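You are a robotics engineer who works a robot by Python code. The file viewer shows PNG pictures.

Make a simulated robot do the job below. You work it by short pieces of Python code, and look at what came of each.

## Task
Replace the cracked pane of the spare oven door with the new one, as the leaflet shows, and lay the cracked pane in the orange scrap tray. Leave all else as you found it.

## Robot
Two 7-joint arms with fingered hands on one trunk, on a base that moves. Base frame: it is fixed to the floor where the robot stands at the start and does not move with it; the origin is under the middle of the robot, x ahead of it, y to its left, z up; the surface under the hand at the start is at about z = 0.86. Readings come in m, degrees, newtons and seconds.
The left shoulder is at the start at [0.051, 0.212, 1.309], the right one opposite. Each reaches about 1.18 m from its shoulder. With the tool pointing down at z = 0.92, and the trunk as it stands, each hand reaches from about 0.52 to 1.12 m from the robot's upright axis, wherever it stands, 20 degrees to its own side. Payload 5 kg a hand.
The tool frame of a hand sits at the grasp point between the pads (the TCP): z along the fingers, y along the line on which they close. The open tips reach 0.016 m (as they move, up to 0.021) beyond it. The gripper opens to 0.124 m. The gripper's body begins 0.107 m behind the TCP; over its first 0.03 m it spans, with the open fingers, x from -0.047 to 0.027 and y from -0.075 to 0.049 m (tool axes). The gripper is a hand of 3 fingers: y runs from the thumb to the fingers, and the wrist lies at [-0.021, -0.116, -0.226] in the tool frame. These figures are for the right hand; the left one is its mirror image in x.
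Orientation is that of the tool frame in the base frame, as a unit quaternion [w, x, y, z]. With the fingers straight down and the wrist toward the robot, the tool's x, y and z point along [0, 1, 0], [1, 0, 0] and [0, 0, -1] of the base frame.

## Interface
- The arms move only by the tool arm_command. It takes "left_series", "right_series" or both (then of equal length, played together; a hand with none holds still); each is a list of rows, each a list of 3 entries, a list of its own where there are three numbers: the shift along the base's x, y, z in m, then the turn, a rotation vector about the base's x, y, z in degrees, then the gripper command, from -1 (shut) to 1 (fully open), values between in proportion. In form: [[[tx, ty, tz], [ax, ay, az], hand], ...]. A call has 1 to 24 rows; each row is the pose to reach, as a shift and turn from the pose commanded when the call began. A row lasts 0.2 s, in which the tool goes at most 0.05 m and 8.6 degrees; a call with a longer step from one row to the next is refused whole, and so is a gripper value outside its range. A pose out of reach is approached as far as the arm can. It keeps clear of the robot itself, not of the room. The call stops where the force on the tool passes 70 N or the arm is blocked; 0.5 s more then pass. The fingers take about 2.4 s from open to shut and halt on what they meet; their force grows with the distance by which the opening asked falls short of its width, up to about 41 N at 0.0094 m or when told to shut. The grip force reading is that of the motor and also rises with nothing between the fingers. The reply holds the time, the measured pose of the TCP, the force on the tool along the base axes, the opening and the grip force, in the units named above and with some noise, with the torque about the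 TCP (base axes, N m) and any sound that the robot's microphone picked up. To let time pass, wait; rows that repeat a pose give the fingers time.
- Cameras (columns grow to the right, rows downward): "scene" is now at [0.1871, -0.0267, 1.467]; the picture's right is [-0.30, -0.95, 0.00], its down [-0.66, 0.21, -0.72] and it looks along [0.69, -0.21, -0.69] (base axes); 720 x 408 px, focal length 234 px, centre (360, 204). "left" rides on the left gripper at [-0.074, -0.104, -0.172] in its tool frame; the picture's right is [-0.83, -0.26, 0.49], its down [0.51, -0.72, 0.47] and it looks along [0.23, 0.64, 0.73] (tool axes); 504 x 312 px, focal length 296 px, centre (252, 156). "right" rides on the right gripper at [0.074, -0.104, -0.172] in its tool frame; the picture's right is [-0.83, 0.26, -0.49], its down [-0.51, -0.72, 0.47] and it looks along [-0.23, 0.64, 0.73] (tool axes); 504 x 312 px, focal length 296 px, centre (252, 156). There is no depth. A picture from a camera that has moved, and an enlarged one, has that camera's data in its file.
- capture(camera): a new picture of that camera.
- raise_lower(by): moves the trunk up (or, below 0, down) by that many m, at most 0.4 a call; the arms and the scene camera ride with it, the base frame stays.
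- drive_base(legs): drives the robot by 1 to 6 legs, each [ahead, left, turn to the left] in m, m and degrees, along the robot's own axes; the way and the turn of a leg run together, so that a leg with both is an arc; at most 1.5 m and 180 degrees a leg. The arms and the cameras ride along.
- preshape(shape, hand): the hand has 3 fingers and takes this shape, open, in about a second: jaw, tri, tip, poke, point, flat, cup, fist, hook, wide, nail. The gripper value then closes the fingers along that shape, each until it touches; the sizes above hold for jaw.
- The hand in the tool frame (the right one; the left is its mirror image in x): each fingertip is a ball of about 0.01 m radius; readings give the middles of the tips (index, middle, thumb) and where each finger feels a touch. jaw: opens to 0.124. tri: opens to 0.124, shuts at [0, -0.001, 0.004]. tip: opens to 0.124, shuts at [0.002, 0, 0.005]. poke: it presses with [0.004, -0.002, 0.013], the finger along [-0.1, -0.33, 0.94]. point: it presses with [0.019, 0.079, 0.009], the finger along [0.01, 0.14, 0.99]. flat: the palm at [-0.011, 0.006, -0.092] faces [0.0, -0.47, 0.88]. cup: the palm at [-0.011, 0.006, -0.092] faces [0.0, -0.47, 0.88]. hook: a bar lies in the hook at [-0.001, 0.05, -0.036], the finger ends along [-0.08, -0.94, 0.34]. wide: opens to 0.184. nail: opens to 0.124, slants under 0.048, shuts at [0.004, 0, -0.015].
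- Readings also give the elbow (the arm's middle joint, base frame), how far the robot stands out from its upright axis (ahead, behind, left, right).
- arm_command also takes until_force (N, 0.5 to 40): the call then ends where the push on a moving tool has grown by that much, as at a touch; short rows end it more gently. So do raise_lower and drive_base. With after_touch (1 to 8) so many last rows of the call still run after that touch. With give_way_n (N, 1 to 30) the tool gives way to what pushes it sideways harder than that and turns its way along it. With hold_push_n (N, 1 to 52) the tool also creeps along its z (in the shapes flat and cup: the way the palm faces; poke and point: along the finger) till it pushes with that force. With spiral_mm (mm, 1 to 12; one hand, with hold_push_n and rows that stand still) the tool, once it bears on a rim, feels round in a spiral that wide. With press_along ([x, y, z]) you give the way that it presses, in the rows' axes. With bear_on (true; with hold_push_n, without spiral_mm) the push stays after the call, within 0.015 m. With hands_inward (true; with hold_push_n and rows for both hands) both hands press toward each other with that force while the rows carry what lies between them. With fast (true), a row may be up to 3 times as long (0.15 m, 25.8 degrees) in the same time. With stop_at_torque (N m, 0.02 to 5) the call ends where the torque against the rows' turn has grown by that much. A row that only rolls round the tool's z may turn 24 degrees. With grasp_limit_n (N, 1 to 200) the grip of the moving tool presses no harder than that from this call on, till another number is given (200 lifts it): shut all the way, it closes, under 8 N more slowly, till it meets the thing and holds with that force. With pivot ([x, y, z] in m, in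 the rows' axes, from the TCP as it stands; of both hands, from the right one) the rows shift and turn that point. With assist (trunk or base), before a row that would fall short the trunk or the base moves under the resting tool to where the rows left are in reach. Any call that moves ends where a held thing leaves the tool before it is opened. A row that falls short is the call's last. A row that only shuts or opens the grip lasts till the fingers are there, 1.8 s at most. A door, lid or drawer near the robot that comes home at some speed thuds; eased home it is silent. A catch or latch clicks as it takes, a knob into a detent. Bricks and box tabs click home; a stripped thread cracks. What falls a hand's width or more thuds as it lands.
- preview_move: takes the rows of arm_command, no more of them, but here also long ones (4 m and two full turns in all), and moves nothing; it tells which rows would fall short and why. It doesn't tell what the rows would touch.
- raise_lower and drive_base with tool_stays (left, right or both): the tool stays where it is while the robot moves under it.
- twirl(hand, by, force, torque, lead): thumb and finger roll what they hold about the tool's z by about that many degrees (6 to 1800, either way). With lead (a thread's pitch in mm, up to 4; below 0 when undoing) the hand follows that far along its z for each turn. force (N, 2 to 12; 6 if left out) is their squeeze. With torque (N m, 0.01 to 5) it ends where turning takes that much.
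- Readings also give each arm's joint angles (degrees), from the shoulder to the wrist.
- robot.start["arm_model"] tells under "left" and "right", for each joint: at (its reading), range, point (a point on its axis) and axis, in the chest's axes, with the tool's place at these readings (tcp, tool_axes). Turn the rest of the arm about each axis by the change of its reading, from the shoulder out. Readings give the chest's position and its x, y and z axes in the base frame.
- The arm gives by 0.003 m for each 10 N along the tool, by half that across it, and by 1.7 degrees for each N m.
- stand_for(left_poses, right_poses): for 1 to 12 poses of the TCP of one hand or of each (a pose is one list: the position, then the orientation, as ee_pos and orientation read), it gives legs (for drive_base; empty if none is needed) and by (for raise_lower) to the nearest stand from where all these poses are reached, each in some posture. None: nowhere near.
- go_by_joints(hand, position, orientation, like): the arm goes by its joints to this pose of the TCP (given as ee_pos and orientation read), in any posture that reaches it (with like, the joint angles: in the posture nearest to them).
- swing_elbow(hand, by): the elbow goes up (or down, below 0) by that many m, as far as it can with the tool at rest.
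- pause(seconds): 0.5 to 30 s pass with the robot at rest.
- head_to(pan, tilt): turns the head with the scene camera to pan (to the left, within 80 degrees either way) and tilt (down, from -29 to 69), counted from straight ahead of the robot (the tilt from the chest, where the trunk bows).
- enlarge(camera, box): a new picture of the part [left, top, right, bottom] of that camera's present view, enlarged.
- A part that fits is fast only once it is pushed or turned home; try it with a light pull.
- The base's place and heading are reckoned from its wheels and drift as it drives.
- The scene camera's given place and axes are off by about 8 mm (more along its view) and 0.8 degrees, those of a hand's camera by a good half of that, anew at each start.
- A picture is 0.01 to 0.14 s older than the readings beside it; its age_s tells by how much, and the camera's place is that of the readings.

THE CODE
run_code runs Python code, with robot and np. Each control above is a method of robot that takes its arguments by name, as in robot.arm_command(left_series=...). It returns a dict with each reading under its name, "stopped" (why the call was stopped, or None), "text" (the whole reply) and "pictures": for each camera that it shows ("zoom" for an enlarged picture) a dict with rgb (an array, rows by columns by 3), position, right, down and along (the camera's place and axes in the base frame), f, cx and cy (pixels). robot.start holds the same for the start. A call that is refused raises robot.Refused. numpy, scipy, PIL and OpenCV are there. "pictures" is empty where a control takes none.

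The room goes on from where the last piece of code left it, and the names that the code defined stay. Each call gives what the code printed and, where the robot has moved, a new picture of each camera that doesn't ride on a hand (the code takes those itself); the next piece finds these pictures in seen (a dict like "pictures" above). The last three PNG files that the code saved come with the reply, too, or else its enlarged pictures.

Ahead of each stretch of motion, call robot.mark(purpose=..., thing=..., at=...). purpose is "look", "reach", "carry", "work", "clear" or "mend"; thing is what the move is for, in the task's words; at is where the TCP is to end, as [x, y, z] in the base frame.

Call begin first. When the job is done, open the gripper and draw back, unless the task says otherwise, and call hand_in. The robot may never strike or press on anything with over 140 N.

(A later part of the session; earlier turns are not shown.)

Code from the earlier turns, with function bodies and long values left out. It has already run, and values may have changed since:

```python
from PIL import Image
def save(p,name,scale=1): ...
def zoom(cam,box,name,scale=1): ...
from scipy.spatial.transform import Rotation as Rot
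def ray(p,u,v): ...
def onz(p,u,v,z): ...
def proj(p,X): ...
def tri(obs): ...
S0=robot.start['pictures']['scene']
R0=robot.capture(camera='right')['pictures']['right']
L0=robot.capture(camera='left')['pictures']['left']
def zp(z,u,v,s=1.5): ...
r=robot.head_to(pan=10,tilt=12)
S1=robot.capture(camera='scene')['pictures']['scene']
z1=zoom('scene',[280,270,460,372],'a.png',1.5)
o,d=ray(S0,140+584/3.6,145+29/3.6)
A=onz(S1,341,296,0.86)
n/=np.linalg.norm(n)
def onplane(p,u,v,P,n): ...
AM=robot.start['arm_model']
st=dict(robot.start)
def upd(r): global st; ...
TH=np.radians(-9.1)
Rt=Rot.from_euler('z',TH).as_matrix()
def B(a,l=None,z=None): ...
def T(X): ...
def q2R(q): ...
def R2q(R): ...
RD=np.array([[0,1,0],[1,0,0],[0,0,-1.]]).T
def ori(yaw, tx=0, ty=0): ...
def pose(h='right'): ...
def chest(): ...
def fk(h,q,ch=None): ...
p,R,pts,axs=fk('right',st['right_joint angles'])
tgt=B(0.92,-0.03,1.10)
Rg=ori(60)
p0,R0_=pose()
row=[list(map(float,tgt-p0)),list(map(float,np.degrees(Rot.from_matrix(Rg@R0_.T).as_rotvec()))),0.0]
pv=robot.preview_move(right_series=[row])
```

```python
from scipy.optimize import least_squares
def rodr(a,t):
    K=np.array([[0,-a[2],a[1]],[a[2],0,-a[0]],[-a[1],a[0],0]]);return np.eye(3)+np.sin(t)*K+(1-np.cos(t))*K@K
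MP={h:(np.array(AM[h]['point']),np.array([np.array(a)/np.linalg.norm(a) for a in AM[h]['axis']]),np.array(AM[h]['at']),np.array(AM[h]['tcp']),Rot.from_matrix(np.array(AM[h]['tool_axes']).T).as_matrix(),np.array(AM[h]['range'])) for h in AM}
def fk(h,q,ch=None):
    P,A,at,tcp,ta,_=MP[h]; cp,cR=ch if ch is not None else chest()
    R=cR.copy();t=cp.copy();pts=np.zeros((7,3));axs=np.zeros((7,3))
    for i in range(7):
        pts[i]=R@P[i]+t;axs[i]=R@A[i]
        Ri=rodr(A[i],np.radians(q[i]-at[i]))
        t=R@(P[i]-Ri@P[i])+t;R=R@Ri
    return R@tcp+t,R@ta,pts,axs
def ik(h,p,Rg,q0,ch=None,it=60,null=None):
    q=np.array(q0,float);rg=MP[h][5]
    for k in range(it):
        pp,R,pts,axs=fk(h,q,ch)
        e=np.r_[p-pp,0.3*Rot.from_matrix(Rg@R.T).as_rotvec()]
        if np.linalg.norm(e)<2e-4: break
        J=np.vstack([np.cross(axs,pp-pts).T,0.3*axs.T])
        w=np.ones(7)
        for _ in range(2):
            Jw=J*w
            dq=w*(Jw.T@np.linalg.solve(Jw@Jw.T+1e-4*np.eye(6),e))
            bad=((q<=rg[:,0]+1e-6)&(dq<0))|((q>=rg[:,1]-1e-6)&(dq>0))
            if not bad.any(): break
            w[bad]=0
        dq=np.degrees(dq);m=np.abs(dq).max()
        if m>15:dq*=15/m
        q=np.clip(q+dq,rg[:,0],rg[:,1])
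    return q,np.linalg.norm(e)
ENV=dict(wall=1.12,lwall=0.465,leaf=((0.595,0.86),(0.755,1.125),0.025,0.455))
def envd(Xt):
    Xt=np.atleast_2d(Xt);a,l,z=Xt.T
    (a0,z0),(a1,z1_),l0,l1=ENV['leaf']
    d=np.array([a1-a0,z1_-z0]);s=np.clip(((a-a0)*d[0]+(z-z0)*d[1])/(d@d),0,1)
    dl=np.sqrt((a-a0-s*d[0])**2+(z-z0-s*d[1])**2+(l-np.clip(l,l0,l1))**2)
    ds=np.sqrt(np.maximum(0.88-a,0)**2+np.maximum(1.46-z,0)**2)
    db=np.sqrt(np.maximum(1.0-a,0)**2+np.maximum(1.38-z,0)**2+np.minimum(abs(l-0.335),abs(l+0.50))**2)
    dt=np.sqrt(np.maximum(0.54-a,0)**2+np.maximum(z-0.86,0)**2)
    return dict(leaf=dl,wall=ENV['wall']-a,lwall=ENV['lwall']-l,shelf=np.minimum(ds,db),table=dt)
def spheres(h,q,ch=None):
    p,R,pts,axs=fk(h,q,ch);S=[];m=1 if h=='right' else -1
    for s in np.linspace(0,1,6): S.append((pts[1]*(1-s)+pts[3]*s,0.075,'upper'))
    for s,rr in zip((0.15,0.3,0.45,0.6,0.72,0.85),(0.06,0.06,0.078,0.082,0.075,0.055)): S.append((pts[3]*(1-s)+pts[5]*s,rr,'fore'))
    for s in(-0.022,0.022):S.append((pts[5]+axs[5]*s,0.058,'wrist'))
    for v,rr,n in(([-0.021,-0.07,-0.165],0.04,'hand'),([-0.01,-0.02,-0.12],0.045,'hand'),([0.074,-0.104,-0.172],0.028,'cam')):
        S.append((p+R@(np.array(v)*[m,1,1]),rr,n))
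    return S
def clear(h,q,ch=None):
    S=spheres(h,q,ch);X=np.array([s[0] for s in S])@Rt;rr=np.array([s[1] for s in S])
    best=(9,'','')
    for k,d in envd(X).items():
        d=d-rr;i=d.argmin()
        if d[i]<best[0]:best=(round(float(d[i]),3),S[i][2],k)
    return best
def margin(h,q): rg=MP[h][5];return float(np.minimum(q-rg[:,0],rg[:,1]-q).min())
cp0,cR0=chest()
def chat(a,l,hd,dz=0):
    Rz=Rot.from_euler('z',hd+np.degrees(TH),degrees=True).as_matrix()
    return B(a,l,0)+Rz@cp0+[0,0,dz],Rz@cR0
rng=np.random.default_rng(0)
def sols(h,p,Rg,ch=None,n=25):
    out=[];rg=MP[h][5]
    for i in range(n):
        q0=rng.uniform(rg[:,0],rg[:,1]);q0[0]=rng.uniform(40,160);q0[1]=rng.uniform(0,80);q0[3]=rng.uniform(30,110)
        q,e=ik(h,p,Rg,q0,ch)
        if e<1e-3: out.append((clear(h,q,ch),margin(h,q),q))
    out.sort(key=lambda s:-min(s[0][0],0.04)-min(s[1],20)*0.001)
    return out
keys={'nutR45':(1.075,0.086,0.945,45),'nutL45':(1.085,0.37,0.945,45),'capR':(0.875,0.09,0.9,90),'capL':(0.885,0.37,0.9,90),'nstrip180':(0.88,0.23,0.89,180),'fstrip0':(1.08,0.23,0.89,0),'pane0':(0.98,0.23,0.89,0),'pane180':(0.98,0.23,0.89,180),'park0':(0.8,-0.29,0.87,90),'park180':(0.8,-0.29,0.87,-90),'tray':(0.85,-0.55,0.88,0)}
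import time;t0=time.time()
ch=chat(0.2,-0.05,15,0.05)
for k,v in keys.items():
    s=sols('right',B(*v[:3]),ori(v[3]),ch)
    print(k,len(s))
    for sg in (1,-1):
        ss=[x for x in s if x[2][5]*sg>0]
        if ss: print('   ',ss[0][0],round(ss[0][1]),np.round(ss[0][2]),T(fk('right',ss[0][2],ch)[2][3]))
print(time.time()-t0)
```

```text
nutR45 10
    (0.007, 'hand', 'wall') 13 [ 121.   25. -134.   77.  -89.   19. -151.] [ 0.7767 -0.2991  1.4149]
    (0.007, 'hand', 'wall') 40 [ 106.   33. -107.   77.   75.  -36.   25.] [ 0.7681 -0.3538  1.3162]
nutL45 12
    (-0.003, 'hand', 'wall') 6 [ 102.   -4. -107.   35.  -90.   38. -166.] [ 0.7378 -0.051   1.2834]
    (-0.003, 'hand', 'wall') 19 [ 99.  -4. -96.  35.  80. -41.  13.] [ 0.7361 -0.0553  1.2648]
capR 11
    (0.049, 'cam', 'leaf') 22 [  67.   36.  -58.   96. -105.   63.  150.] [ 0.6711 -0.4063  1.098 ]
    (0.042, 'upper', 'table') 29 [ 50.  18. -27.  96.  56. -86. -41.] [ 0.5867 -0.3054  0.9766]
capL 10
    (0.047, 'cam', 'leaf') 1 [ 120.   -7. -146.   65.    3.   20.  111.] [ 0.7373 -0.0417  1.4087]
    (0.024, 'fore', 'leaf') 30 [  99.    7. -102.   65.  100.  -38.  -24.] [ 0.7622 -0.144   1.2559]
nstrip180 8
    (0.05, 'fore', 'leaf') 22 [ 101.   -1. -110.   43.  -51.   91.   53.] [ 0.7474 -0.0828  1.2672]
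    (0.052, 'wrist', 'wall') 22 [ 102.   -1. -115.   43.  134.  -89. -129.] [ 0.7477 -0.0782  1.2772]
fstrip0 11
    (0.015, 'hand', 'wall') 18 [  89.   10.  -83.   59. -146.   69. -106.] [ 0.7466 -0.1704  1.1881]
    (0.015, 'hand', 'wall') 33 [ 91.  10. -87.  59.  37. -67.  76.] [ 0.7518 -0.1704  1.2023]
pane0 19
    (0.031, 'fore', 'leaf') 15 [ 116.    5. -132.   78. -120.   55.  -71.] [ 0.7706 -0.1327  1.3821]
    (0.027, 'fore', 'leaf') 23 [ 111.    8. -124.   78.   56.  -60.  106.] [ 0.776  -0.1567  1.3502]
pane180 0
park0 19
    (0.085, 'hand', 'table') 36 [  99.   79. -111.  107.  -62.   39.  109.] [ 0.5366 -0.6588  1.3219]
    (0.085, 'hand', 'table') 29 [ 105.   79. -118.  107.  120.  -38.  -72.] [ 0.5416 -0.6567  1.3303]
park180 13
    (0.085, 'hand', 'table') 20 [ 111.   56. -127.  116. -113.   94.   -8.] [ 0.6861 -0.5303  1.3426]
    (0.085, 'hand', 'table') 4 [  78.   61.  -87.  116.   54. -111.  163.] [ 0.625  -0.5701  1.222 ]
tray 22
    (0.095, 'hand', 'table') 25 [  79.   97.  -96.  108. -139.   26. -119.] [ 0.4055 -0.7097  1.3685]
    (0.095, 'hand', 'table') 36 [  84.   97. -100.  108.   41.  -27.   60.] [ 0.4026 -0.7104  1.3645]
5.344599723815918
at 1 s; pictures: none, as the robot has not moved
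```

```python
qc=np.array(st['right_joint angles'])
for tp,yaw in (((0.88,-0.06,1.10),60),((0.85,-0.12,1.12),60),((0.80,-0.15,1.12),50)):
  for seed in ([100,30,-100,77,75,-40,25],[75,40,-60,90,60,-70,25]):
    q,e=ik('right',B(*tp),ori(yaw),seed);print(tp,np.round(q),e,clear('right',q))
    tr=[];
    for s in np.linspace(0,1,11):
        qq=qc+(q-qc)*s;p=fk('right',qq)[0];tr.append((np.round(T(p),2).tolist(),round(float(envd(T(p))['leaf'][0]),2),clear('right',qq)[0]))
    print(tr)
```

```text
(0.88, -0.06, 1.1) [112.  44. -91.  79. 103. -56. -20.] 6.547424121710894e-07 (0.083, 'wrist', 'shelf')
[([0.68, -0.14, 1.06], 0.17, 0.161), ([0.64, -0.03, 1.07], 0.09, 0.113), ([0.61, 0.06, 1.14], 0.13, 0.094), ([0.62, 0.1, 1.23], 0.17, 0.095), ([0.69, 0.11, 1.32], 0.2, 0.106), ([0.8, 0.09, 1.36], 0.24, 0.118), ([0.91, 0.05, 1.34], 0.26, 0.132), ([0.98, 0.0, 1.27], 0.27, 0.13), ([0.99, -0.04, 1.18], 0.25, 0.113), ([0.95, -0.06, 1.12], 0.22, 0.098), ([0.88, -0.06, 1.1], 0.15, 0.083)]
(0.88, -0.06, 1.1) [ 90.  39. -54.  79.  82. -74. -20.] 6.675863026476529e-05 (0.083, 'wrist', 'shelf')
[([0.68, -0.14, 1.06], 0.17, 0.161), ([0.66, -0.03, 1.09], 0.08, 0.117), ([0.64, 0.05, 1.17], 0.12, 0.104), ([0.67, 0.08, 1.28], 0.18, 0.12), ([0.74, 0.06, 1.38], 0.25, 0.118), ([0.84, 0.01, 1.42], 0.31, 0.109), ([0.95, -0.05, 1.4], 0.34, 0.088), ([1.01, -0.09, 1.32], 0.34, 0.11), ([1.02, -0.11, 1.21], 0.31, 0.1), ([0.97, -0.09, 1.13], 0.24, 0.089), ([0.88, -0.06, 1.1], 0.15, 0.083)]
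(0.85, -0.12, 1.12) [113.  52. -91.  85. 105. -57. -22.] 9.038624540035462e-07 (0.073, 'wrist', 'shelf')
[([0.68, -0.14, 1.06], 0.17, 0.161), ([0.64, -0.03, 1.07], 0.09, 0.119), ([0.61, 0.05, 1.14], 0.14, 0.105), ([0.62, 0.09, 1.24], 0.18, 0.111), ([0.68, 0.09, 1.33], 0.22, 0.124), ([0.79, 0.06, 1.37], 0.25, 0.137), ([0.89, 0.01, 1.36], 0.27, 0.13), ([0.96, -0.04, 1.29], 0.27, 0.127), ([0.98, -0.09, 1.2], 0.26, 0.107), ([0.93, -0.12, 1.14], 0.22, 0.09), ([0.85, -0.12, 1.12], 0.17, 0.073)]
(0.85, -0.12, 1.12) [ 89.  46. -52.  85.  85. -76. -20.] 9.27801425186529e-05 (0.073, 'wrist', 'shelf')
[([0.68, -0.14, 1.06], 0.17, 0.161), ([0.65, -0.03, 1.09], 0.09, 0.123), ([0.64, 0.04, 1.17], 0.13, 0.115), ([0.66, 0.07, 1.29], 0.19, 0.135), ([0.73, 0.04, 1.39], 0.26, 0.125), ([0.83, -0.02, 1.44], 0.32, 0.11), ([0.93, -0.08, 1.41], 0.35, 0.081), ([0.99, -0.14, 1.33], 0.35, 0.096), ([1.0, -0.15, 1.23], 0.32, 0.1), ([0.94, -0.14, 1.15], 0.25, 0.084), ([0.85, -0.12, 1.12], 0.17, 0.073)]
(0.8, -0.15, 1.12) [117.  60. -94.  97.  96. -54.  -4.] 3.915984703446909e-05 (0.11, 'wrist', 'shelf')
[([0.68, -0.14, 1.06], 0.17, 0.161), ([0.63, -0.03, 1.08], 0.1, 0.125), ([0.6, 0.04, 1.14], 0.15, 0.119), ([0.59, 0.08, 1.23], 0.2, 0.129), ([0.64, 0.09, 1.32], 0.23, 0.142), ([0.73, 0.06, 1.37], 0.25, 0.152), ([0.83, 0.02, 1.36], 0.25, 0.156), ([0.9, -0.04, 1.31], 0.24, 0.138), ([0.92, -0.09, 1.23], 0.22, 0.139), ([0.88, -0.13, 1.15], 0.2, 0.123), ([0.8, -0.15, 1.12], 0.18, 0.11)]
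(0.8, -0.15, 1.12) [ 85.  54. -51.  97.  81. -73.  -5.] 2.6620750321236307e-07 (0.11, 'wrist', 'shelf')
[([0.68, -0.14, 1.06], 0.17, 0.161), ([0.65, -0.04, 1.09], 0.1, 0.129), ([0.62, 0.04, 1.17], 0.14, 0.126), ([0.63, 0.06, 1.28], 0.2, 0.145), ([0.69, 0.04, 1.38], 0.26, 0.151), ([0.78, -0.01, 1.43], 0.31, 0.138), ([0.87, -0.08, 1.42], 0.33, 0.109), ([0.93, -0.13, 1.34], 0.32, 0.102), ([0.94, -0.16, 1.24], 0.29, 0.127), ([0.89, -0.16, 1.16], 0.23, 0.123), ([0.8, -0.15, 1.12], 0.18, 0.11)]
at 1 s; pictures: none, as the robot has not moved
```

```python
def clear2(h,q,ch=None,w=0.072):
    p,R,_,_=fk(h,q,ch);X=np.array([p+R@np.array(v) for v in([0,w,0],[0,-w,0],[0,w,-0.05],[0,-w,-0.05])])@Rt
    b=clear(h,q,ch)
    for k,d in envd(X).items():
        if d.min()-0.02<b[0]: b=(round(float(d.min()-0.02),3),'finger',k)
    return b
for tp,yaw in (((0.76,-0.24,1.12),50),((0.8,-0.2,1.12),40),((0.8,-0.25,1.10),30)):
  for seed in ([100,50,-100,97,75,-40,25],):
    q,e=ik('right',B(*tp),ori(yaw),seed);print(tp,np.round(q),e,clear('right',q))
    print([(np.round(T(fk('right',qc+(q-qc)*s)[0]),2).tolist(),clear2('right',qc+(q-qc)*s)[0]) for s in np.linspace(0,1,11)])
```

```text
(0.76, -0.24, 1.12) [116.  70. -93. 102.  99. -56. -11.] 1.1211038901138285e-05 (0.143, 'wrist', 'shelf')
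[([0.68, -0.14, 1.06], 0.132), ([0.63, -0.04, 1.08], 0.033), ([0.59, 0.03, 1.14], 0.054), ([0.59, 0.06, 1.24], 0.092), ([0.64, 0.06, 1.33], 0.124), ([0.73, 0.02, 1.38], 0.141), ([0.83, -0.04, 1.37], 0.05), ([0.89, -0.12, 1.31], 0.11), ([0.9, -0.19, 1.23], 0.153), ([0.85, -0.23, 1.15], 0.148), ([0.76, -0.24, 1.12], 0.143)]
(0.8, -0.2, 1.12) [117.  64. -94. 100.  90. -54.   5.] 4.050342072470941e-05 (0.122, 'wrist', 'shelf')
[([0.68, -0.14, 1.06], 0.132), ([0.64, -0.04, 1.08], 0.029), ([0.6, 0.03, 1.14], 0.046), ([0.6, 0.07, 1.23], 0.083), ([0.65, 0.08, 1.32], 0.114), ([0.73, 0.05, 1.37], 0.135), ([0.83, -0.01, 1.36], 0.054), ([0.89, -0.07, 1.31], 0.12), ([0.91, -0.13, 1.23], 0.143), ([0.88, -0.18, 1.16], 0.132), ([0.8, -0.2, 1.12], 0.122)]
(0.8, -0.25, 1.1) [116.  68. -95. 101.  83. -54.  15.] 0.00011592448179566109 (0.145, 'wrist', 'shelf')
[([0.68, -0.14, 1.06], 0.132), ([0.64, -0.04, 1.08], 0.034), ([0.6, 0.03, 1.14], 0.042), ([0.6, 0.06, 1.22], 0.074), ([0.65, 0.06, 1.3], 0.1), ([0.73, 0.03, 1.35], 0.124), ([0.82, -0.03, 1.35], 0.069), ([0.89, -0.1, 1.3], 0.136), ([0.91, -0.17, 1.22], 0.155), ([0.87, -0.22, 1.15], 0.152), ([0.8, -0.25, 1.1], 0.145)]
at 1 s; pictures: none, as the robot has not moved
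```

```python
def rv(Ra,Rb): return np.degrees(Rot.from_matrix(Rb@Ra.T).as_rotvec())
G={'left':1.0,'right':1.0}
def gval(w): return float(np.clip(w/0.124*2-1,-1,1))
def mkrows(h,way,step=0.04,astep=7.5,n=None,ease=True,base=None):
    # way: list of (pos, R, grip); smooth polyline with rounded corners
    p0,R0=base if base is not None else pose(h)
    P=[p0];Rs=[R0];Gs=[G[h]]
    for p,R,g in way:
        P.append(P[-1] if p is None else np.array(p,float));Rs.append(Rs[-1] if R is None else R);Gs.append(Gs[-1] if g is None else g)
    L=[max(np.linalg.norm(P[i+1]-P[i])/step,np.linalg.norm(rv(Rs[i],Rs[i+1]))/astep,1e-6) for i in range(len(way))]
    cum=np.r_[0,np.cumsum(L)];tot=cum[-1]
    if n is None: n=int(np.ceil(tot+(1.0 if ease and tot>2 else 0)))
    n=max(n,1)
    w=np.ones(n)
    if ease and n>3: w[0]=0.5;w[-1]=0.5
    ss=np.cumsum(w)/w.sum()*tot
    rows=[]
    for s in ss:
        i=min(max(np.searchsorted(cum,s-1e-9)-1,0),len(L)-1);f=min((s-cum[i])/L[i],1)
        p=P[i]+(P[i+1]-P[i])*f;R=Rot.from_rotvec(np.radians(rv(Rs[i],Rs[i+1]))*f).as_matrix()@Rs[i]
        rows.append([[float(x) for x in p-p0],[float(x) for x in rv(R0,R)],float(np.clip(Gs[i]+(Gs[i+1]-Gs[i])*f,-1,1))])
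    return rows
def rep(h='right'):
    p,R=pose(h);Rr=Rt.T@R
    print(h,'t',st['clock'],'T',T(p),'yaw',round(float(np.degrees(np.arctan2(Rr[1,1],Rr[0,1]))),2),'z',Rr[:,2].round(3),'F',T(st[h+'_force']).round(1),'M',T(st[h+'_wrist_torque']).round(2),'w',st[h+'_grip_width'],'gf',st[h+'_gripper_force'],'q',st[h+'_joint angles'],'clr',clear(h,st[h+'_joint angles']),'stop',st['stopped'])
known=set(robot.start.keys())
def extra(r):
    e={k:v for k,v in r.items() if k not in known}
    if e: print('  extra',e)
def simrows(h,rows):
    p0,R0=pose(h);q=np.array(st[h+'_joint angles']);out=[]
    for t,a,g in rows:
        q,e=ik(h,p0+np.array(t),Rot.from_rotvec(np.radians(a)).as_matrix()@R0,q);out.append((clear(h,q),round(margin(h,q)),round(e,3)))
    return min(out),min(o[1] for o in out),max(o[2] for o in out),np.round(q)
pl,Rl=pose('left')
Rl2=Rot.from_euler('y',-25,degrees=True).as_matrix()@Rl
rl=mkrows('left',[(np.array([0.43,0.25,0.98]),Rl2,0.0)],n=9)
rr=mkrows('right',[(B(0.69,-0.26,1.10),None,-0.2)],n=9)
print(simrows('left',rl),simrows('right',rr))
print(robot.preview_move(left_series=rl,right_series=rr)['text'])
```

```text
(((0.017, 'wrist', 'lwall'), 3, np.float64(0.0)), 0, np.float64(0.092), array([ 12., -23.,  36., 144.,  34., -78., -41.])) (((0.169, 'hand', 'leaf'), 19, np.float64(0.0)), 19, np.float64(0.0), array([  59.,   68.,  -27.,  123., -122.,   83., -140.]))
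left hand would fall short: row 4, 5, 6, 7, 8, 9 (row 4: joint 4 at its end (1 is at the shoulder); short by 0.004 m and 0.0 degrees; no clear posture reaches the last pose from here; it does with the base -0.141 m ahead and 0.141 to the left; with assist the robot looks for a place from which the rows are in reach)
left fingertips at the last pose, as now bent (base frame): [[0.497, 0.241, 1.006], [0.497, 0.266, 1.005], [0.366, 0.25, 0.948]]
right fingertips at the last pose, as now bent (base frame): [[0.711, -0.358, 1.094], [0.711, -0.383, 1.093], [0.568, -0.367, 1.096]]
at 1 s; pictures: scene
```

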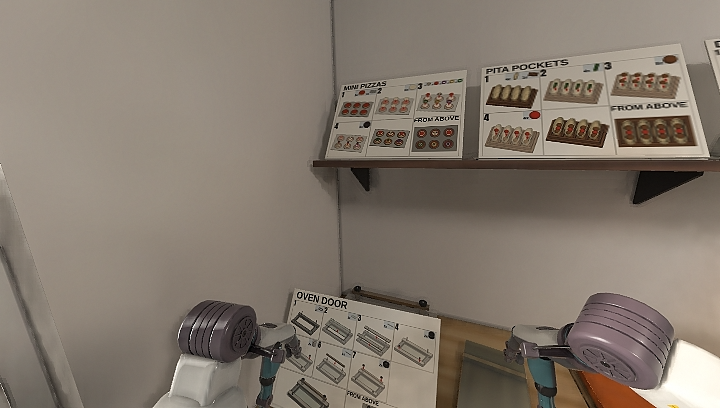

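```python
for pit in (0,-15):
  Rl2=Rot.from_euler('y',pit,degrees=True).as_matrix()@Rl
  rl=mkrows('left',[(np.array([0.50,0.26,0.93]),Rot.from_euler('y',pit,degrees=True).as_matrix()@Rl,0.0),(np.array([0.36,0.26,0.78]),Rl2,-0.5),(np.array([0.27,0.26,0.68]),Rl,-0.5)],n=14,step=0.045)
  print(simrows('left',rl))
  print(robot.preview_move(left_series=rl)['text'])
```

```text
(((0.017, 'wrist', 'lwall'), 2, np.float64(0.0)), 0, np.float64(0.0), array([-28.,   1.,  10., 135.,  13., -50.,  -8.]))
every row is in reach
left fingertips at the last pose, as now bent (base frame): [[0.341, 0.251, 0.676], [0.341, 0.276, 0.675], [0.198, 0.26, 0.678]]
(((0.018, 'wrist', 'lwall'), 4, np.float64(0.0)), 0, np.float64(0.013), array([-26.,  -7.,  15., 135.,  17., -53., -19.]))
left hand would fall short: row 5, 6, 7, 8, 9, 10, 11 (row 5: joint 4 at its end (1 is at the shoulder); short by 0.038 m and 2.0 degrees; another posture of the arm reaches the last pose; with assist the robot looks for a place from which the rows are in reach)
left fingertips at the last pose, as now bent (base frame): [[0.341, 0.251, 0.676], [0.341, 0.276, 0.675], [0.198, 0.26, 0.678]]
at 1 s; pictures: scene
```

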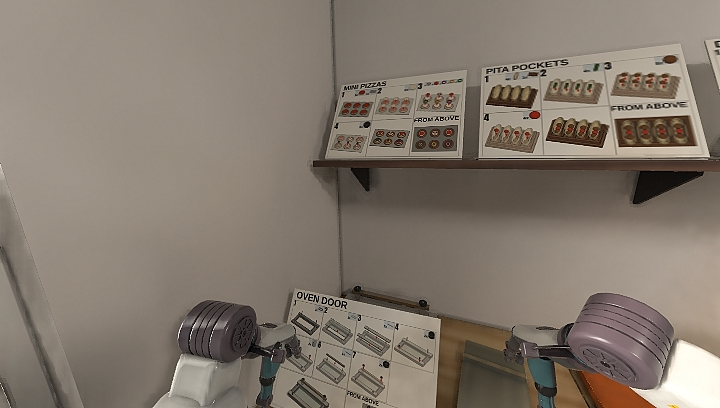

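```python
def run(left=None,right=None,quiet=False,**kw):
    a={}
    if left is not None:a['left_series']=left
    if right is not None:a['right_series']=right
    r=upd(robot.arm_command(**a,**kw))
    for h,rows in(('left',left),('right',right)):
        if rows is not None:
            G[h]=rows[-1][2]
            if not quiet: rep(h)
    if not quiet: extra(r)
    return r
def mark(purpose,thing,p): robot.mark(purpose=purpose,thing=thing,at=[round(float(x),4) for x in p])
rl=mkrows('left',[(np.array([0.50,0.255,0.93]),None,0.0),(np.array([0.36,0.25,0.78]),None,-0.5),(np.array([0.27,0.25,0.68]),Rl,-0.5)],n=14,step=0.045)
rr=mkrows('right',[(B(0.69,-0.26,1.10),None,-0.1)],n=14)
pv=robot.preview_move(left_series=rl,right_series=rr)['text'];print(pv)
if 'every row' in pv:
    mark('reach','oven door (left hand out of the way)',B(0.69,-0.26,1.10))
    r=run(rl,rr);print(st['left_elbow'],st['stands out'])
    mark('look','bench and base',B(0.69,-0.26,1.10))
    upd(robot.head_to(pan=-5,tilt=60))
    S2=robot.capture(camera='scene')['pictures']['scene'];save(S2,'a.png',2)
```

```text
every row is in reach
left fingertips at the last pose, as now bent (base frame): [[0.341, 0.241, 0.676], [0.341, 0.266, 0.675], [0.198, 0.25, 0.678]]
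right fingertips at the last pose, as now bent (base frame): [[0.711, -0.358, 1.094], [0.711, -0.383, 1.093], [0.568, -0.367, 1.096]]
left t 4.6 T [0.2285 0.2881 0.6801] yaw 9.1 z [ 0.  0. -1.] F [-0.2  1.   0.2] M [ 0.   -0.01 -0.04] w 0.0315 gf 0.1 q [-29.2, 11.3, 3.3, 134.8, 5.4, -48.5, 7.5] clr (0.093, 'wrist', 'lwall') stop None
right t 4.6 T [ 0.691  -0.2607  1.0973] yaw 9.1 z [-0.002  0.001 -1.   ] F [-0.7 -0.8 -0.8] M [-0.04  0.    0.04] w 0.0554 gf 0.0 q [59.0, 68.1, -27.8, 122.6, -122.5, 82.0, -139.3] clr (0.256, 'wrist', 'shelf') stop None
  extra {"left joints allow a turn about the tool's z of": [290.0, -20.0], "right joints allow a turn about the tool's z of": [320.0, -20.0]}
[-0.2826, 0.3063, 0.9792] [0.723, 0.363, 0.376, 0.744]
at 6 s; pictures: scene, a.png
```

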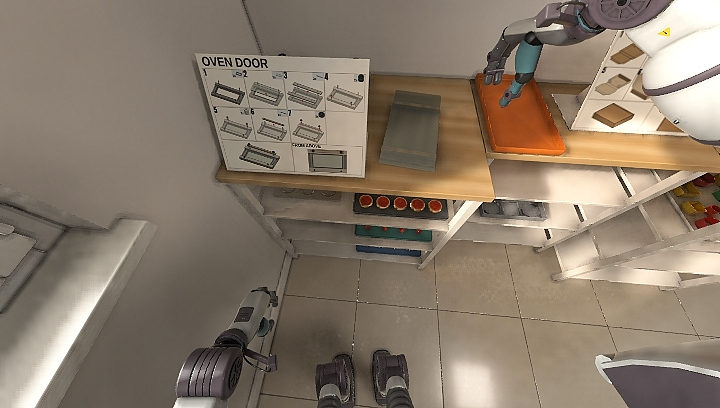

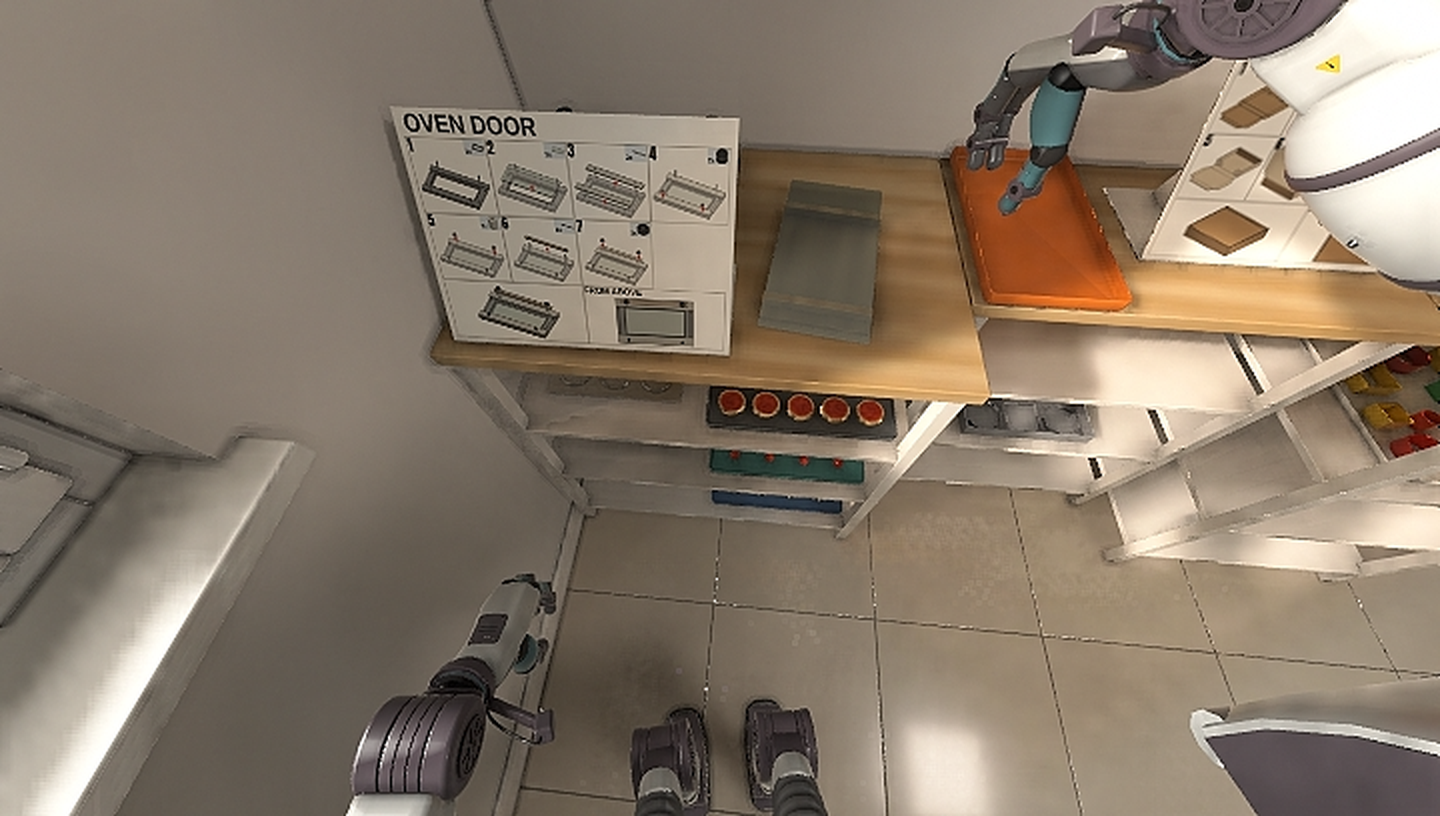

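```python
for n,(u,v) in dict(trayFL=(493,150),trayFR=(566,154),trayBL=(476,75),trayBR=(533,76),tFR=(493,197),tBR=(470,79),pFL=(379.5,162),pFR=(435,171),pBL=(396,90),pBR=(441,95.5),leafBR=(365,177),leafBL=(227,170)).items(): print(n,T(onz(S2,u,v,0.86)))
print('leafTR',[T(onz(S2,370,59,z)) for z in(1.1,1.12,1.14)],'TL',[T(onz(S2,196,54,z)) for z in(1.1,1.12,1.14)])
print(tri([(S2,370,59),zp(z1,965,294)])[0]@Rt,tri([(S2,196,54),zp(z1,89,110),(L0,99,23)])[0]@Rt)
print('sill',[T(onz(S2,147,222,z)) for z in (0.9,0.95,1.0,1.05)])
ENV['wall']=1.2
def bestneg(v,ch):
    out=[]
    for j3 in(-60,-80,-100,-120,-135):
        q,e=ik('right',B(*v[:3]),ori(v[3]),[100,10,j3,65,70,-50,75-v[3]*1.1],ch)
        if e<1e-3:out.append((clear('right',q,ch)[0],round(margin('right',q)),round(q[2])))
    return out
for s in((0.22,-0.05,15,0),(0.22,-0.05,15,0.06),(0.25,0.0,10,0.06),(0.25,0.0,20,0.06),(0.25,0.05,10,0.06),(0.27,-0.05,20,0.06)):
    ch=chat(*s);print(s)
    for k in('nutL45','capL','nstrip180','pane0','tray'):print('   ',k,bestneg(keys[k],ch))
ENV['wall']=1.12
```

```text
trayFL [ 0.7446 -0.379   0.86  ]
trayFR [ 0.7441 -0.6138  0.86  ]
trayBL [ 1.1665 -0.396   0.86  ]
trayBR [ 1.1766 -0.633   0.86  ]
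tFR [ 0.5585 -0.3406  0.86  ]
tBR [ 1.1363 -0.3663  0.86  ]
pFL [ 0.6663 -0.0056  0.86  ]
pFR [ 0.6426 -0.1798  0.86  ]
pBL [ 1.0408 -0.06    0.86  ]
pBR [ 1.0189 -0.2356  0.86  ]
leafBR [0.6037 0.037  0.86  ]
leafBL [0.5995 0.4702 0.86  ]
leafTR [array([0.8094, 0.041 , 1.1   ]), array([0.7723, 0.0399, 1.12  ]), array([0.7351, 0.0387, 1.14  ])] TL [array([0.7997, 0.5069, 1.1   ]), array([0.7632, 0.4787, 1.12  ]), array([0.7266, 0.4504, 1.14  ])]
[0.664  0.0337 1.1797] [0.7267 0.4398 1.1348]
sill [array([0.3915, 0.5844, 0.9   ]), array([0.3713, 0.5325, 0.95  ]), array([0.3511, 0.4807, 1.    ]), array([0.3309, 0.4289, 1.05  ])]
(0.22, -0.05, 15, 0)
    nutL45 [(0.038, 23, -76), (0.056, 24, -85), (0.071, 24, -94), (0.071, 23, -103), (0.071, 23, -110)]
    capL [(-0.011, 31, -72), (-0.002, 32, -80), (0.01, 33, -89), (0.024, 33, -98), (0.035, 32, -105)]
    nstrip180 [(0.024, 10, -75), (0.035, 14, -84), (0.047, 19, -93), (0.055, 22, -101), (0.061, 25, -108)]
    pane0 [(-0.002, 34, -92), (0.008, 39, -102), (0.019, 35, -112), (0.028, 27, -120), (0.032, 20, -127)]
    tray [(0.095, 30, -83), (0.095, 30, -99), (0.095, 30, -115), (0.095, 17, -130), (0.095, 15, -132)]
(0.22, -0.05, 15, 0.06)
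    nutL45 [(0.049, 21, -77), (0.067, 22, -86), (0.071, 22, -95), (0.071, 21, -104), (0.071, 21, -110)]
    capL [(-0.018, 30, -73), (-0.005, 31, -81), (0.011, 32, -90), (0.027, 31, -99), (0.036, 30, -105)]
    nstrip180 [(0.021, 13, -77), (0.035, 17, -85), (0.047, 21, -94), (0.056, 24, -102), (0.062, 24, -109)]
    pane0 [(-0.003, 38, -93), (0.01, 37, -104), (0.023, 34, -113), (0.031, 25, -122), (0.035, 18, -129)]
    tray [(0.095, 34, -86), (0.095, 34, -103), (0.095, 28, -119), (0.095, 12, -135), (0.095, 10, -137)]
(0.25, 0.0, 10, 0.06)
    nutL45 [(0.06, 24, -79), (0.071, 25, -88), (0.071, 25, -97), (0.071, 24, -106), (0.071, 23, -112)]
    capL [(-0.011, 31, -75), (0.003, 32, -83), (0.019, 33, -92), (0.037, 32, -100), (0.045, 31, -107)]
    nstrip180 [(0.034, 14, -78), (0.049, 18, -87), (0.06, 22, -95), (0.07, 27, -104), (0.078, 26, -110)]
    pane0 [(0.0, 36, -94), (0.015, 38, -104), (0.029, 33, -114), (0.036, 25, -122), (0.028, 19, -128)]
    tray [(0.095, 37, -84), (0.095, 37, -101), (0.095, 29, -118), (0.095, 12, -135), (0.095, 9, -138)]
(0.25, 0.0, 20, 0.06)
    nutL45 [(0.071, 39, -77), (0.071, 39, -88), (0.071, 39, -98), (0.071, 38, -109), (0.046, 31, -116)]
    capL [(0.008, 43, -72), (0.024, 45, -82), (0.041, 45, -92), (0.047, 44, -102), (0.047, 37, -110)]
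    nstrip180 [(0.057, 15, -75), (0.069, 21, -85), (0.081, 26, -94), (0.093, 31, -104), (0.094, 34, -111)]
    pane0 [(0.013, 34, -92), (0.028, 39, -104), (0.037, 33, -114), (0.028, 23, -124), (-0.003, 15, -132)]
    tray [(0.095, 35, -101), (0.095, 35, -108), (0.095, 31, -116), (0.095, 23, -124), (0.095, 22, -125)]
(0.25, 0.05, 10, 0.06)
    nutL45 [(0.061, 31, -78), (0.071, 32, -88), (0.071, 31, -98), (0.071, 30, -107), (0.07, 29, -114)]
    capL [(-0.012, 37, -74), (0.003, 38, -83), (0.021, 39, -92), (0.039, 38, -101), (0.047, 37, -108)]
    nstrip180 [(0.036, 13, -78), (0.052, 18, -87), (0.064, 23, -96), (0.076, 28, -105), (0.085, 31, -111)]
    pane0 [(-0.002, 37, -93), (0.014, 41, -104), (0.03, 33, -114), (0.037, 24, -123), (0.019, 17, -130)]
    tray [(0.095, 42, -84), (0.095, 42, -100), (0.095, 31, -116), (0.095, 15, -132), (0.095, 13, -134)]
(0.27, -0.05, 20, 0.06)
    nutL45 [(0.071, 33, -78), (0.071, 34, -89), (0.071, 34, -98), (0.071, 33, -108), (0.05, 31, -115)]
    capL [(0.017, 38, -73), (0.032, 39, -83), (0.047, 39, -92), (0.047, 39, -102), (0.047, 37, -109)]
    nstrip180 [(0.064, 16, -75), (0.075, 21, -84), (0.086, 26, -94), (0.097, 31, -103), (0.101, 34, -110)]
    pane0 [(0.021, 32, -93), (0.034, 37, -104), (0.037, 33, -114), (0.03, 24, -123), (-0.002, 17, -130)]
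    tray [(0.095, 28, -101), (0.095, 28, -110), (0.095, 28, -119), (0.095, 20, -127), (0.095, 19, -128)]
at 6 s; pictures: none, as the robot has not moved
```

```python
qc=np.array(st['right_joint angles'])
ptg=np.array([0.60,-0.38,1.09])
for seed in ([100,70,-100,110,95,-50,0],[110,70,-110,110,95,-50,0]):
    q,e=ik('right',ptg,ori(45),seed);print(np.round(q),e,clear('right',q),fk('right',q)[2][3])
    print([(np.round(T(fk('right',qc+(q-qc)*s)[0]),2).tolist(),clear2('right',qc+(q-qc)*s,w=0.04)[0]) for s in np.linspace(0,1,11)])
    ch=chat(0.26,-0.04,20);print('after drive',T(fk('right',q,ch)[0]),clear2('right',q,ch),T(fk('right',q,ch)[2][3]))
```

```text
[113.  84. -92. 119.  92. -54.  -2.] 6.950323556577666e-06 (0.257, 'wrist', 'shelf') [ 0.1334 -0.6839  1.311 ]
[([0.69, -0.26, 1.1], 0.217), ([0.65, -0.16, 1.12], 0.163), ([0.62, -0.08, 1.19], 0.131), ([0.61, -0.05, 1.28], 0.161), ([0.65, -0.06, 1.35], 0.19), ([0.71, -0.09, 1.39], 0.159), ([0.78, -0.15, 1.38], 0.098), ([0.82, -0.22, 1.31], 0.132), ([0.81, -0.26, 1.22], 0.212), ([0.75, -0.28, 1.14], 0.249), ([0.65, -0.28, 1.09], 0.21)]
after drive [ 0.9539 -0.1918  1.091 ] (0.08, 'fore', 'shelf') [ 0.6192 -0.6371  1.3116]
[ 123.   84. -103.  119.   92.  -52.   -2.] 3.916171661307458e-06 (0.257, 'wrist', 'shelf') [ 0.1334 -0.6838  1.3189]
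[([0.69, -0.26, 1.1], 0.217), ([0.65, -0.16, 1.12], 0.161), ([0.62, -0.08, 1.19], 0.13), ([0.61, -0.04, 1.28], 0.159), ([0.65, -0.05, 1.35], 0.189), ([0.71, -0.09, 1.39], 0.162), ([0.78, -0.15, 1.38], 0.1), ([0.82, -0.21, 1.31], 0.132), ([0.81, -0.26, 1.22], 0.212), ([0.75, -0.28, 1.14], 0.248), ([0.65, -0.28, 1.09], 0.21)]
after drive [ 0.9539 -0.1918  1.091 ] (0.078, 'fore', 'shelf') [ 0.6191 -0.637   1.3195]
at 6 s; pictures: none, as the robot has not moved
```

```python
q,e=ik('right',ptg,ori(45),[115,75,-100,110,95,-50,0])
mark('reach','oven door',ptg)
r=upd(robot.go_by_joints(hand='right',position=[float(x) for x in ptg],orientation=R2q(ori(45)),like=[float(x) for x in q]));rep();extra(r)
qn=np.array(st['right_joint angles']);ch=chat(0.26,-0.04,20);print('after drive',T(fk('right',qn,ch)[0]),clear2('right',qn,ch))
if clear2('right',qn,ch)[0]>0.04 and qn[5]<0:
    mark('reach','oven door',fk('right',qn,ch)[0])
    d=Rot.from_euler('z',-5.5,degrees=True).as_matrix()@B(0.255,-0.04,0)
    r=upd(robot.drive_base(legs=[[float(d[0]),float(d[1]),11.0]]));rep();rep('left');extra(r);print(st['robot x, y, heading'],T([*st['robot x, y, heading'][:2],0]))
    r=upd(robot.head_to(pan=-18,tilt=45))
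def cap(c='right',name=None,scale=2):
    p=robot.capture(camera=c)['pictures'][c]
    if name: save(p,name,scale)
    return p
S3=cap('scene','a.png');R1=cap('right','b.png')
```

```text
right t 12.7 T [ 0.6525 -0.2808  1.09  ] yaw 45.1 z [ 0.004 -0.001 -1.   ] F [ 0.4  0.3 -0.1] M [-0.06 -0.03 -0.01] w 0.0552 gf 0.0 q [109.5, 84.2, -89.6, 118.5, 91.2, -53.3, -2.1] clr (0.257, 'wrist', 'shelf') stop None
after drive [ 0.9534 -0.1919  1.0808] (0.086, 'fore', 'shelf')
right t 15.2 T [ 0.9491 -0.1981  1.0894] yaw 55.31 z [ 0.001  0.004 -1.   ] F [-0.3 -0.4  0.7] M [-0.   -0.04 -0.01] w 0.0552 gf 0.0 q [109.4, 84.2, -89.6, 118.4, 91.5, -53.2, -2.2] clr (0.082, 'fore', 'shelf') stop None
left t 15.2 T [0.4296 0.2875 0.6791] yaw 19.24 z [ 0.  0. -1.] F [-0.2 -0.3  0. ] M [-0.01 -0.01 -0.02] w 0.0315 gf 0.2 q [-29.4, 11.7, 2.9, 134.2, 5.1, -48.3, 8.1] clr (0.088, 'hand', 'table') stop None
[0.2483, -0.0788, 10.2] [ 0.2576 -0.0385  0.    ]
at 16 s; pictures: scene, a.png, b.png
```

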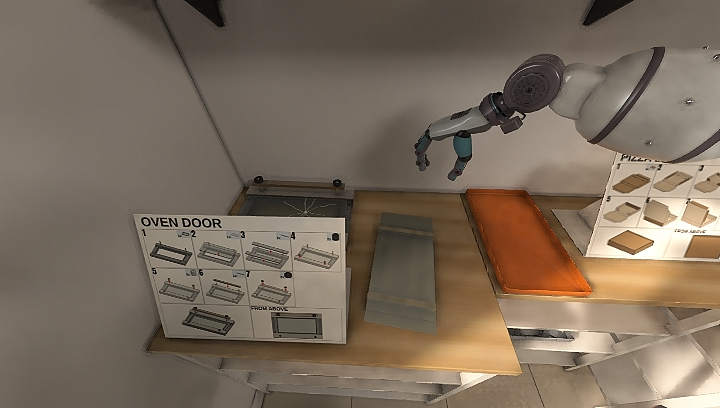

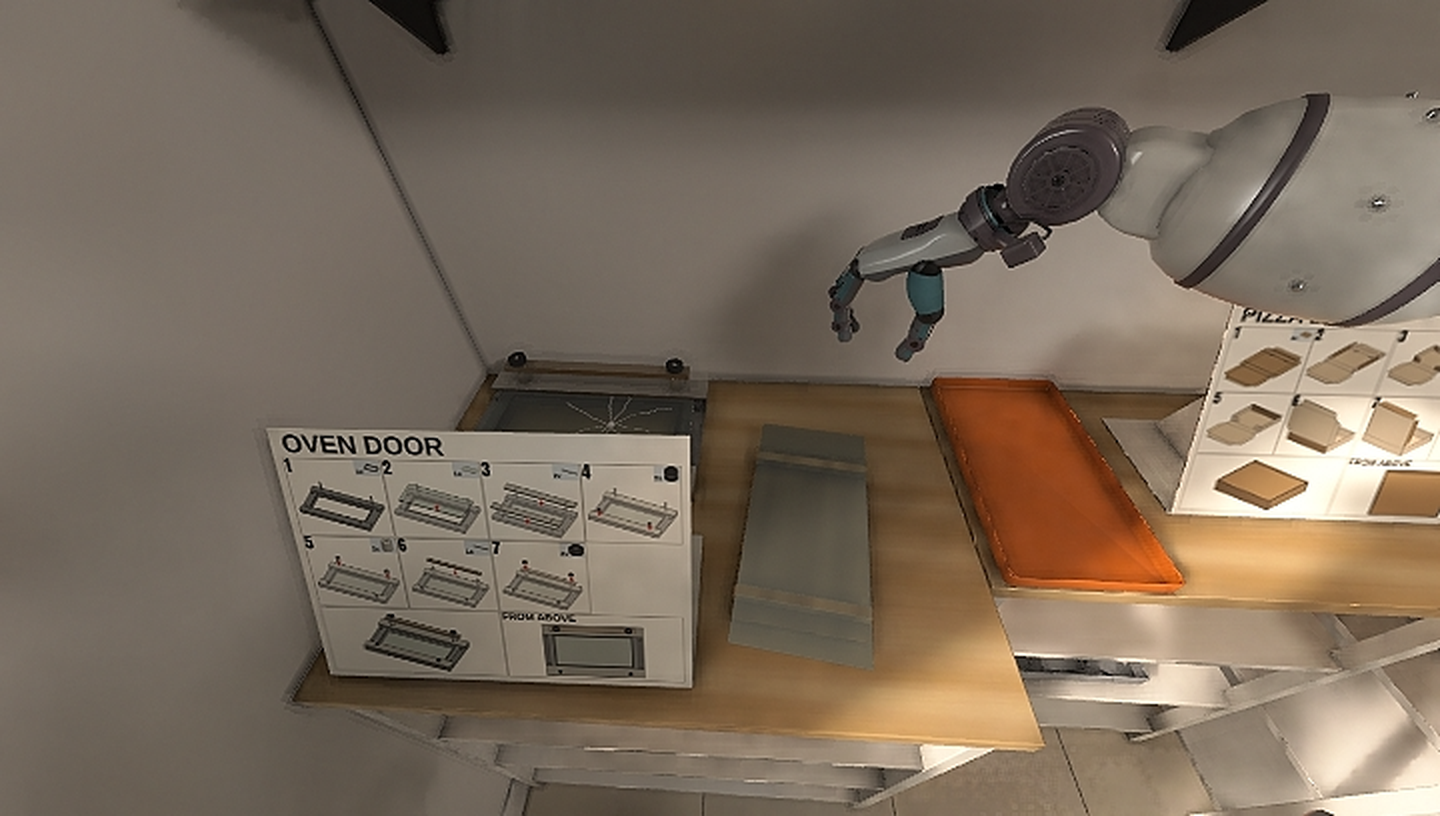

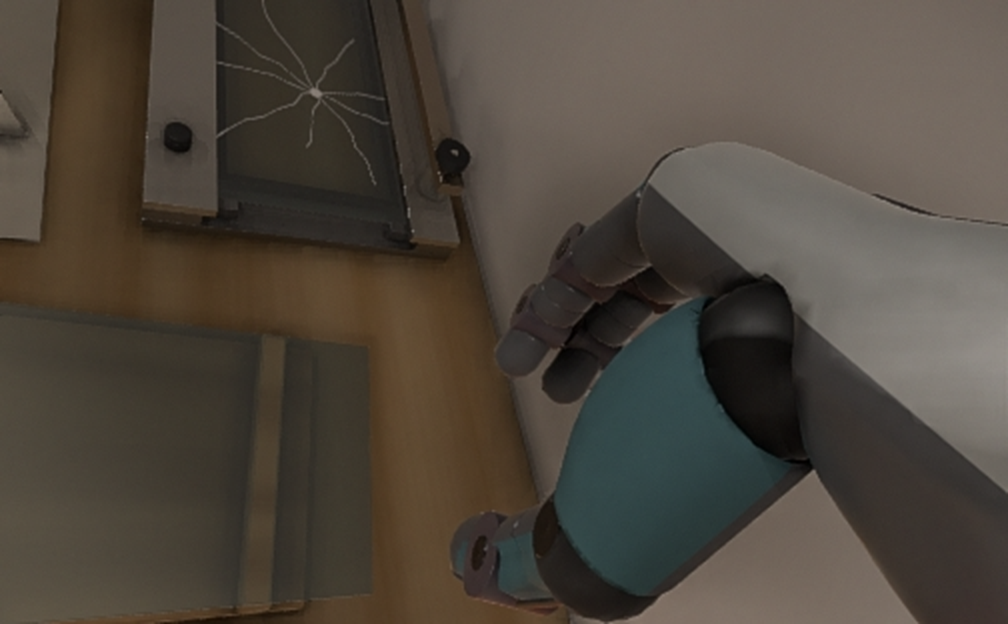

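```python
def zc(cam,u,v,k,name=None,scale=None):
    W,H=(720,408) if cam=='scene' else (504,312)
    w,h=W/k,H/k;u0=min(max(u-w/2,0),W-w);v0=min(max(v-h/2,0),H-h)
    z=robot.enlarge(camera=cam,box=[float(u0),float(v0),float(u0+w),float(v0+h)])['pictures']['zoom']
    z['s']=scale or (1.5 if cam=='scene' else 2)
    if name:
        im=np.asarray(z['rgb']).astype(float);g=255*(im/255)**0.7;g*=min(1.6,245/np.percentile(g,99.5))
        Image.fromarray(np.clip(g,0,255).astype(np.uint8)).resize((int(W*z['s']),int(H*z['s'])),Image.LANCZOS).save(name)
    return z
def P_(z,u,v): return (z,u/z['s'],v/z['s'])
za=zc('right',110,90,5,'a.png');zb=zc('right',205,95,5,'b.png');zs=zc('scene',297,195,5.5,'c.png')
```

```text
at 16 s; pictures: a.png, b.png, c.png
```

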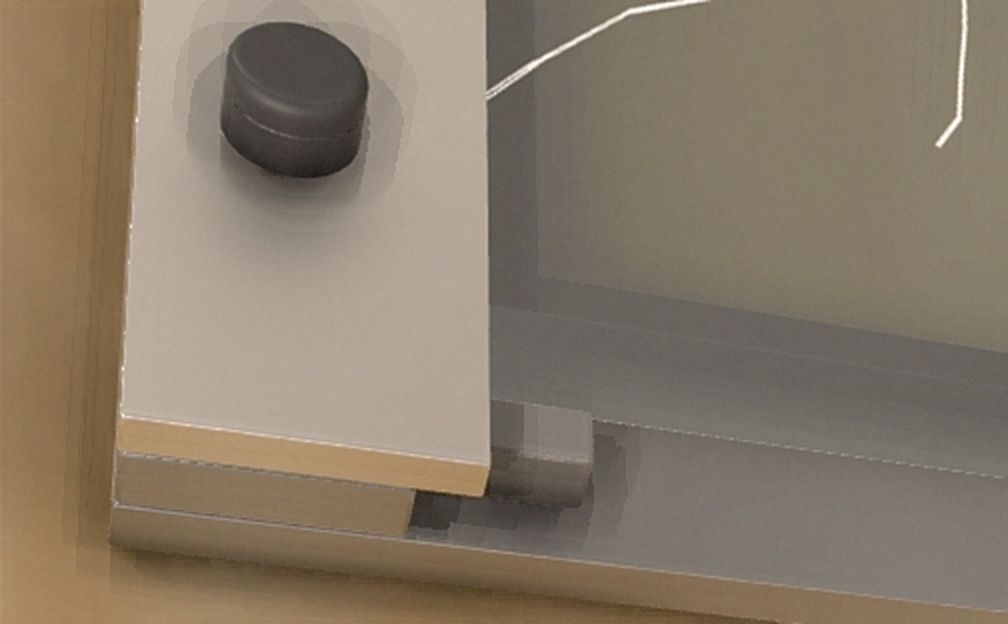

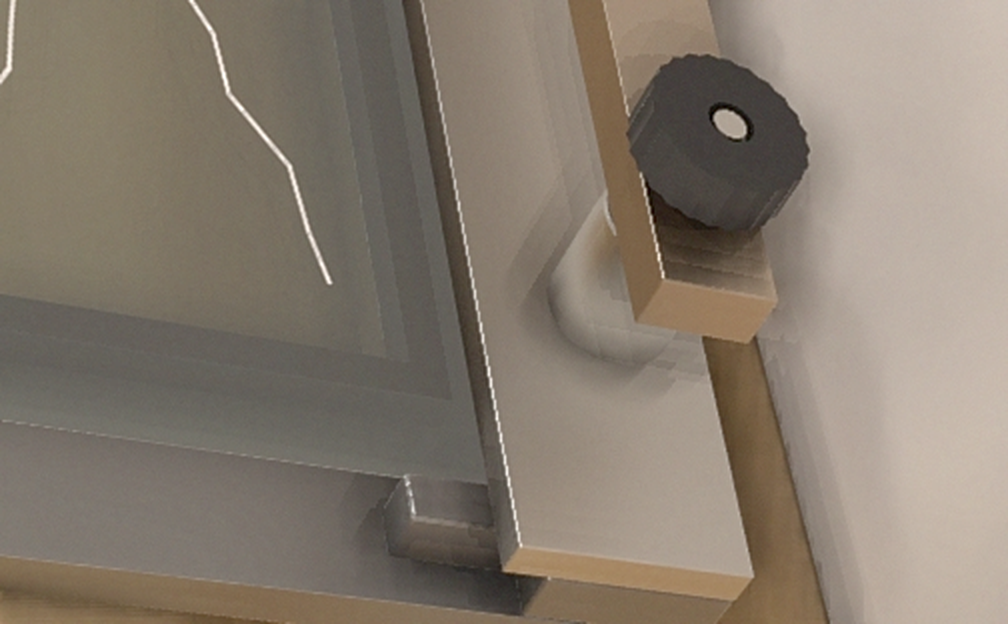

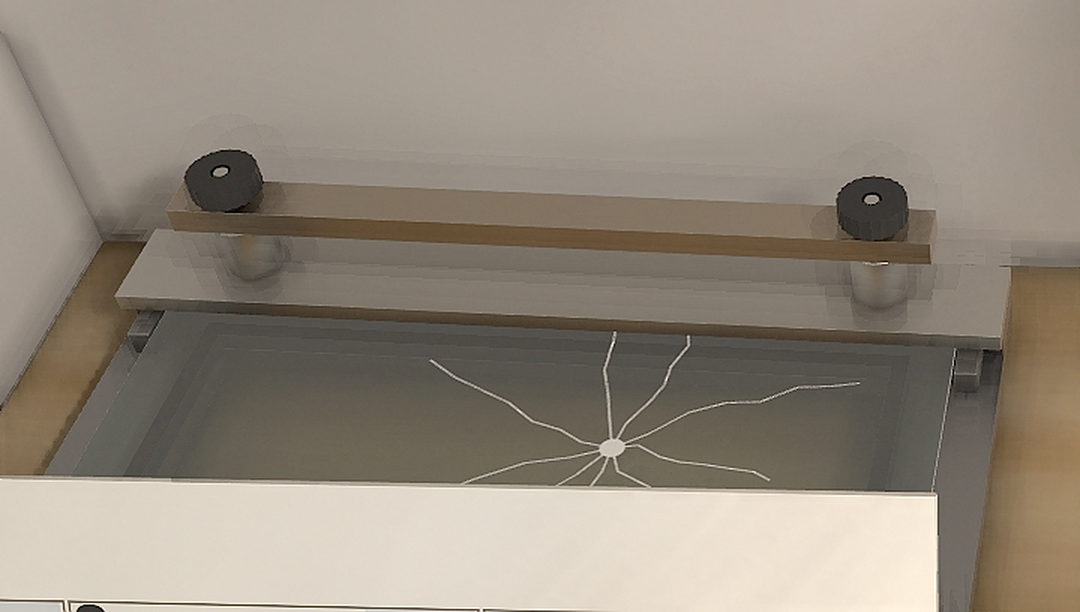

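```python
z3=zc('scene',195,250,6,'a.png');z4=zc('scene',298,325,6,'b.png');z5=zc('scene',400,315,6,'c.png')
print('nutR top',T(tri([P_(zb,730,122),P_(zs,871,198)])[0]),tri([P_(zb,730,122),P_(zs,871,198)])[1])
for n,a,b in(('fstrip NR',(518,545),(1001,337)),('fstrip FR',(752,576),(1011,268)),('handle NR',(663,278),(930,245)),('handle FR',(776,301),(935,211))):
    X,e=tri([P_(zb,*a),P_(zs,*b)]);print(n,T(X),e)
X,e=tri([(R1,157.5,46.5),P_(zs,612,447)]);print('crack',T(X),e)
```

```text
nutR top [1.078  0.0924 0.9367] [0.0026223368630541063, 0.0026223368630540183]
fstrip NR [1.0464 0.0361 0.8865] [0.0019407930147329402, 0.0019407930147332662]
fstrip FR [1.0914 0.0336 0.8866] [0.0020562333227773246, 0.0020562333227772305]
handle NR [1.0645 0.0668 0.9232] [0.0018867117554758424, 0.0018867117554763658]
handle FR [1.0869 0.0661 0.9228] [0.002392160167743735, 0.002392160167743884]
crack [0.9882 0.1976 0.8745] [0.0018941358539278214, 0.0018941358539275135]
at 16 s; pictures: a.png, b.png, c.png
```

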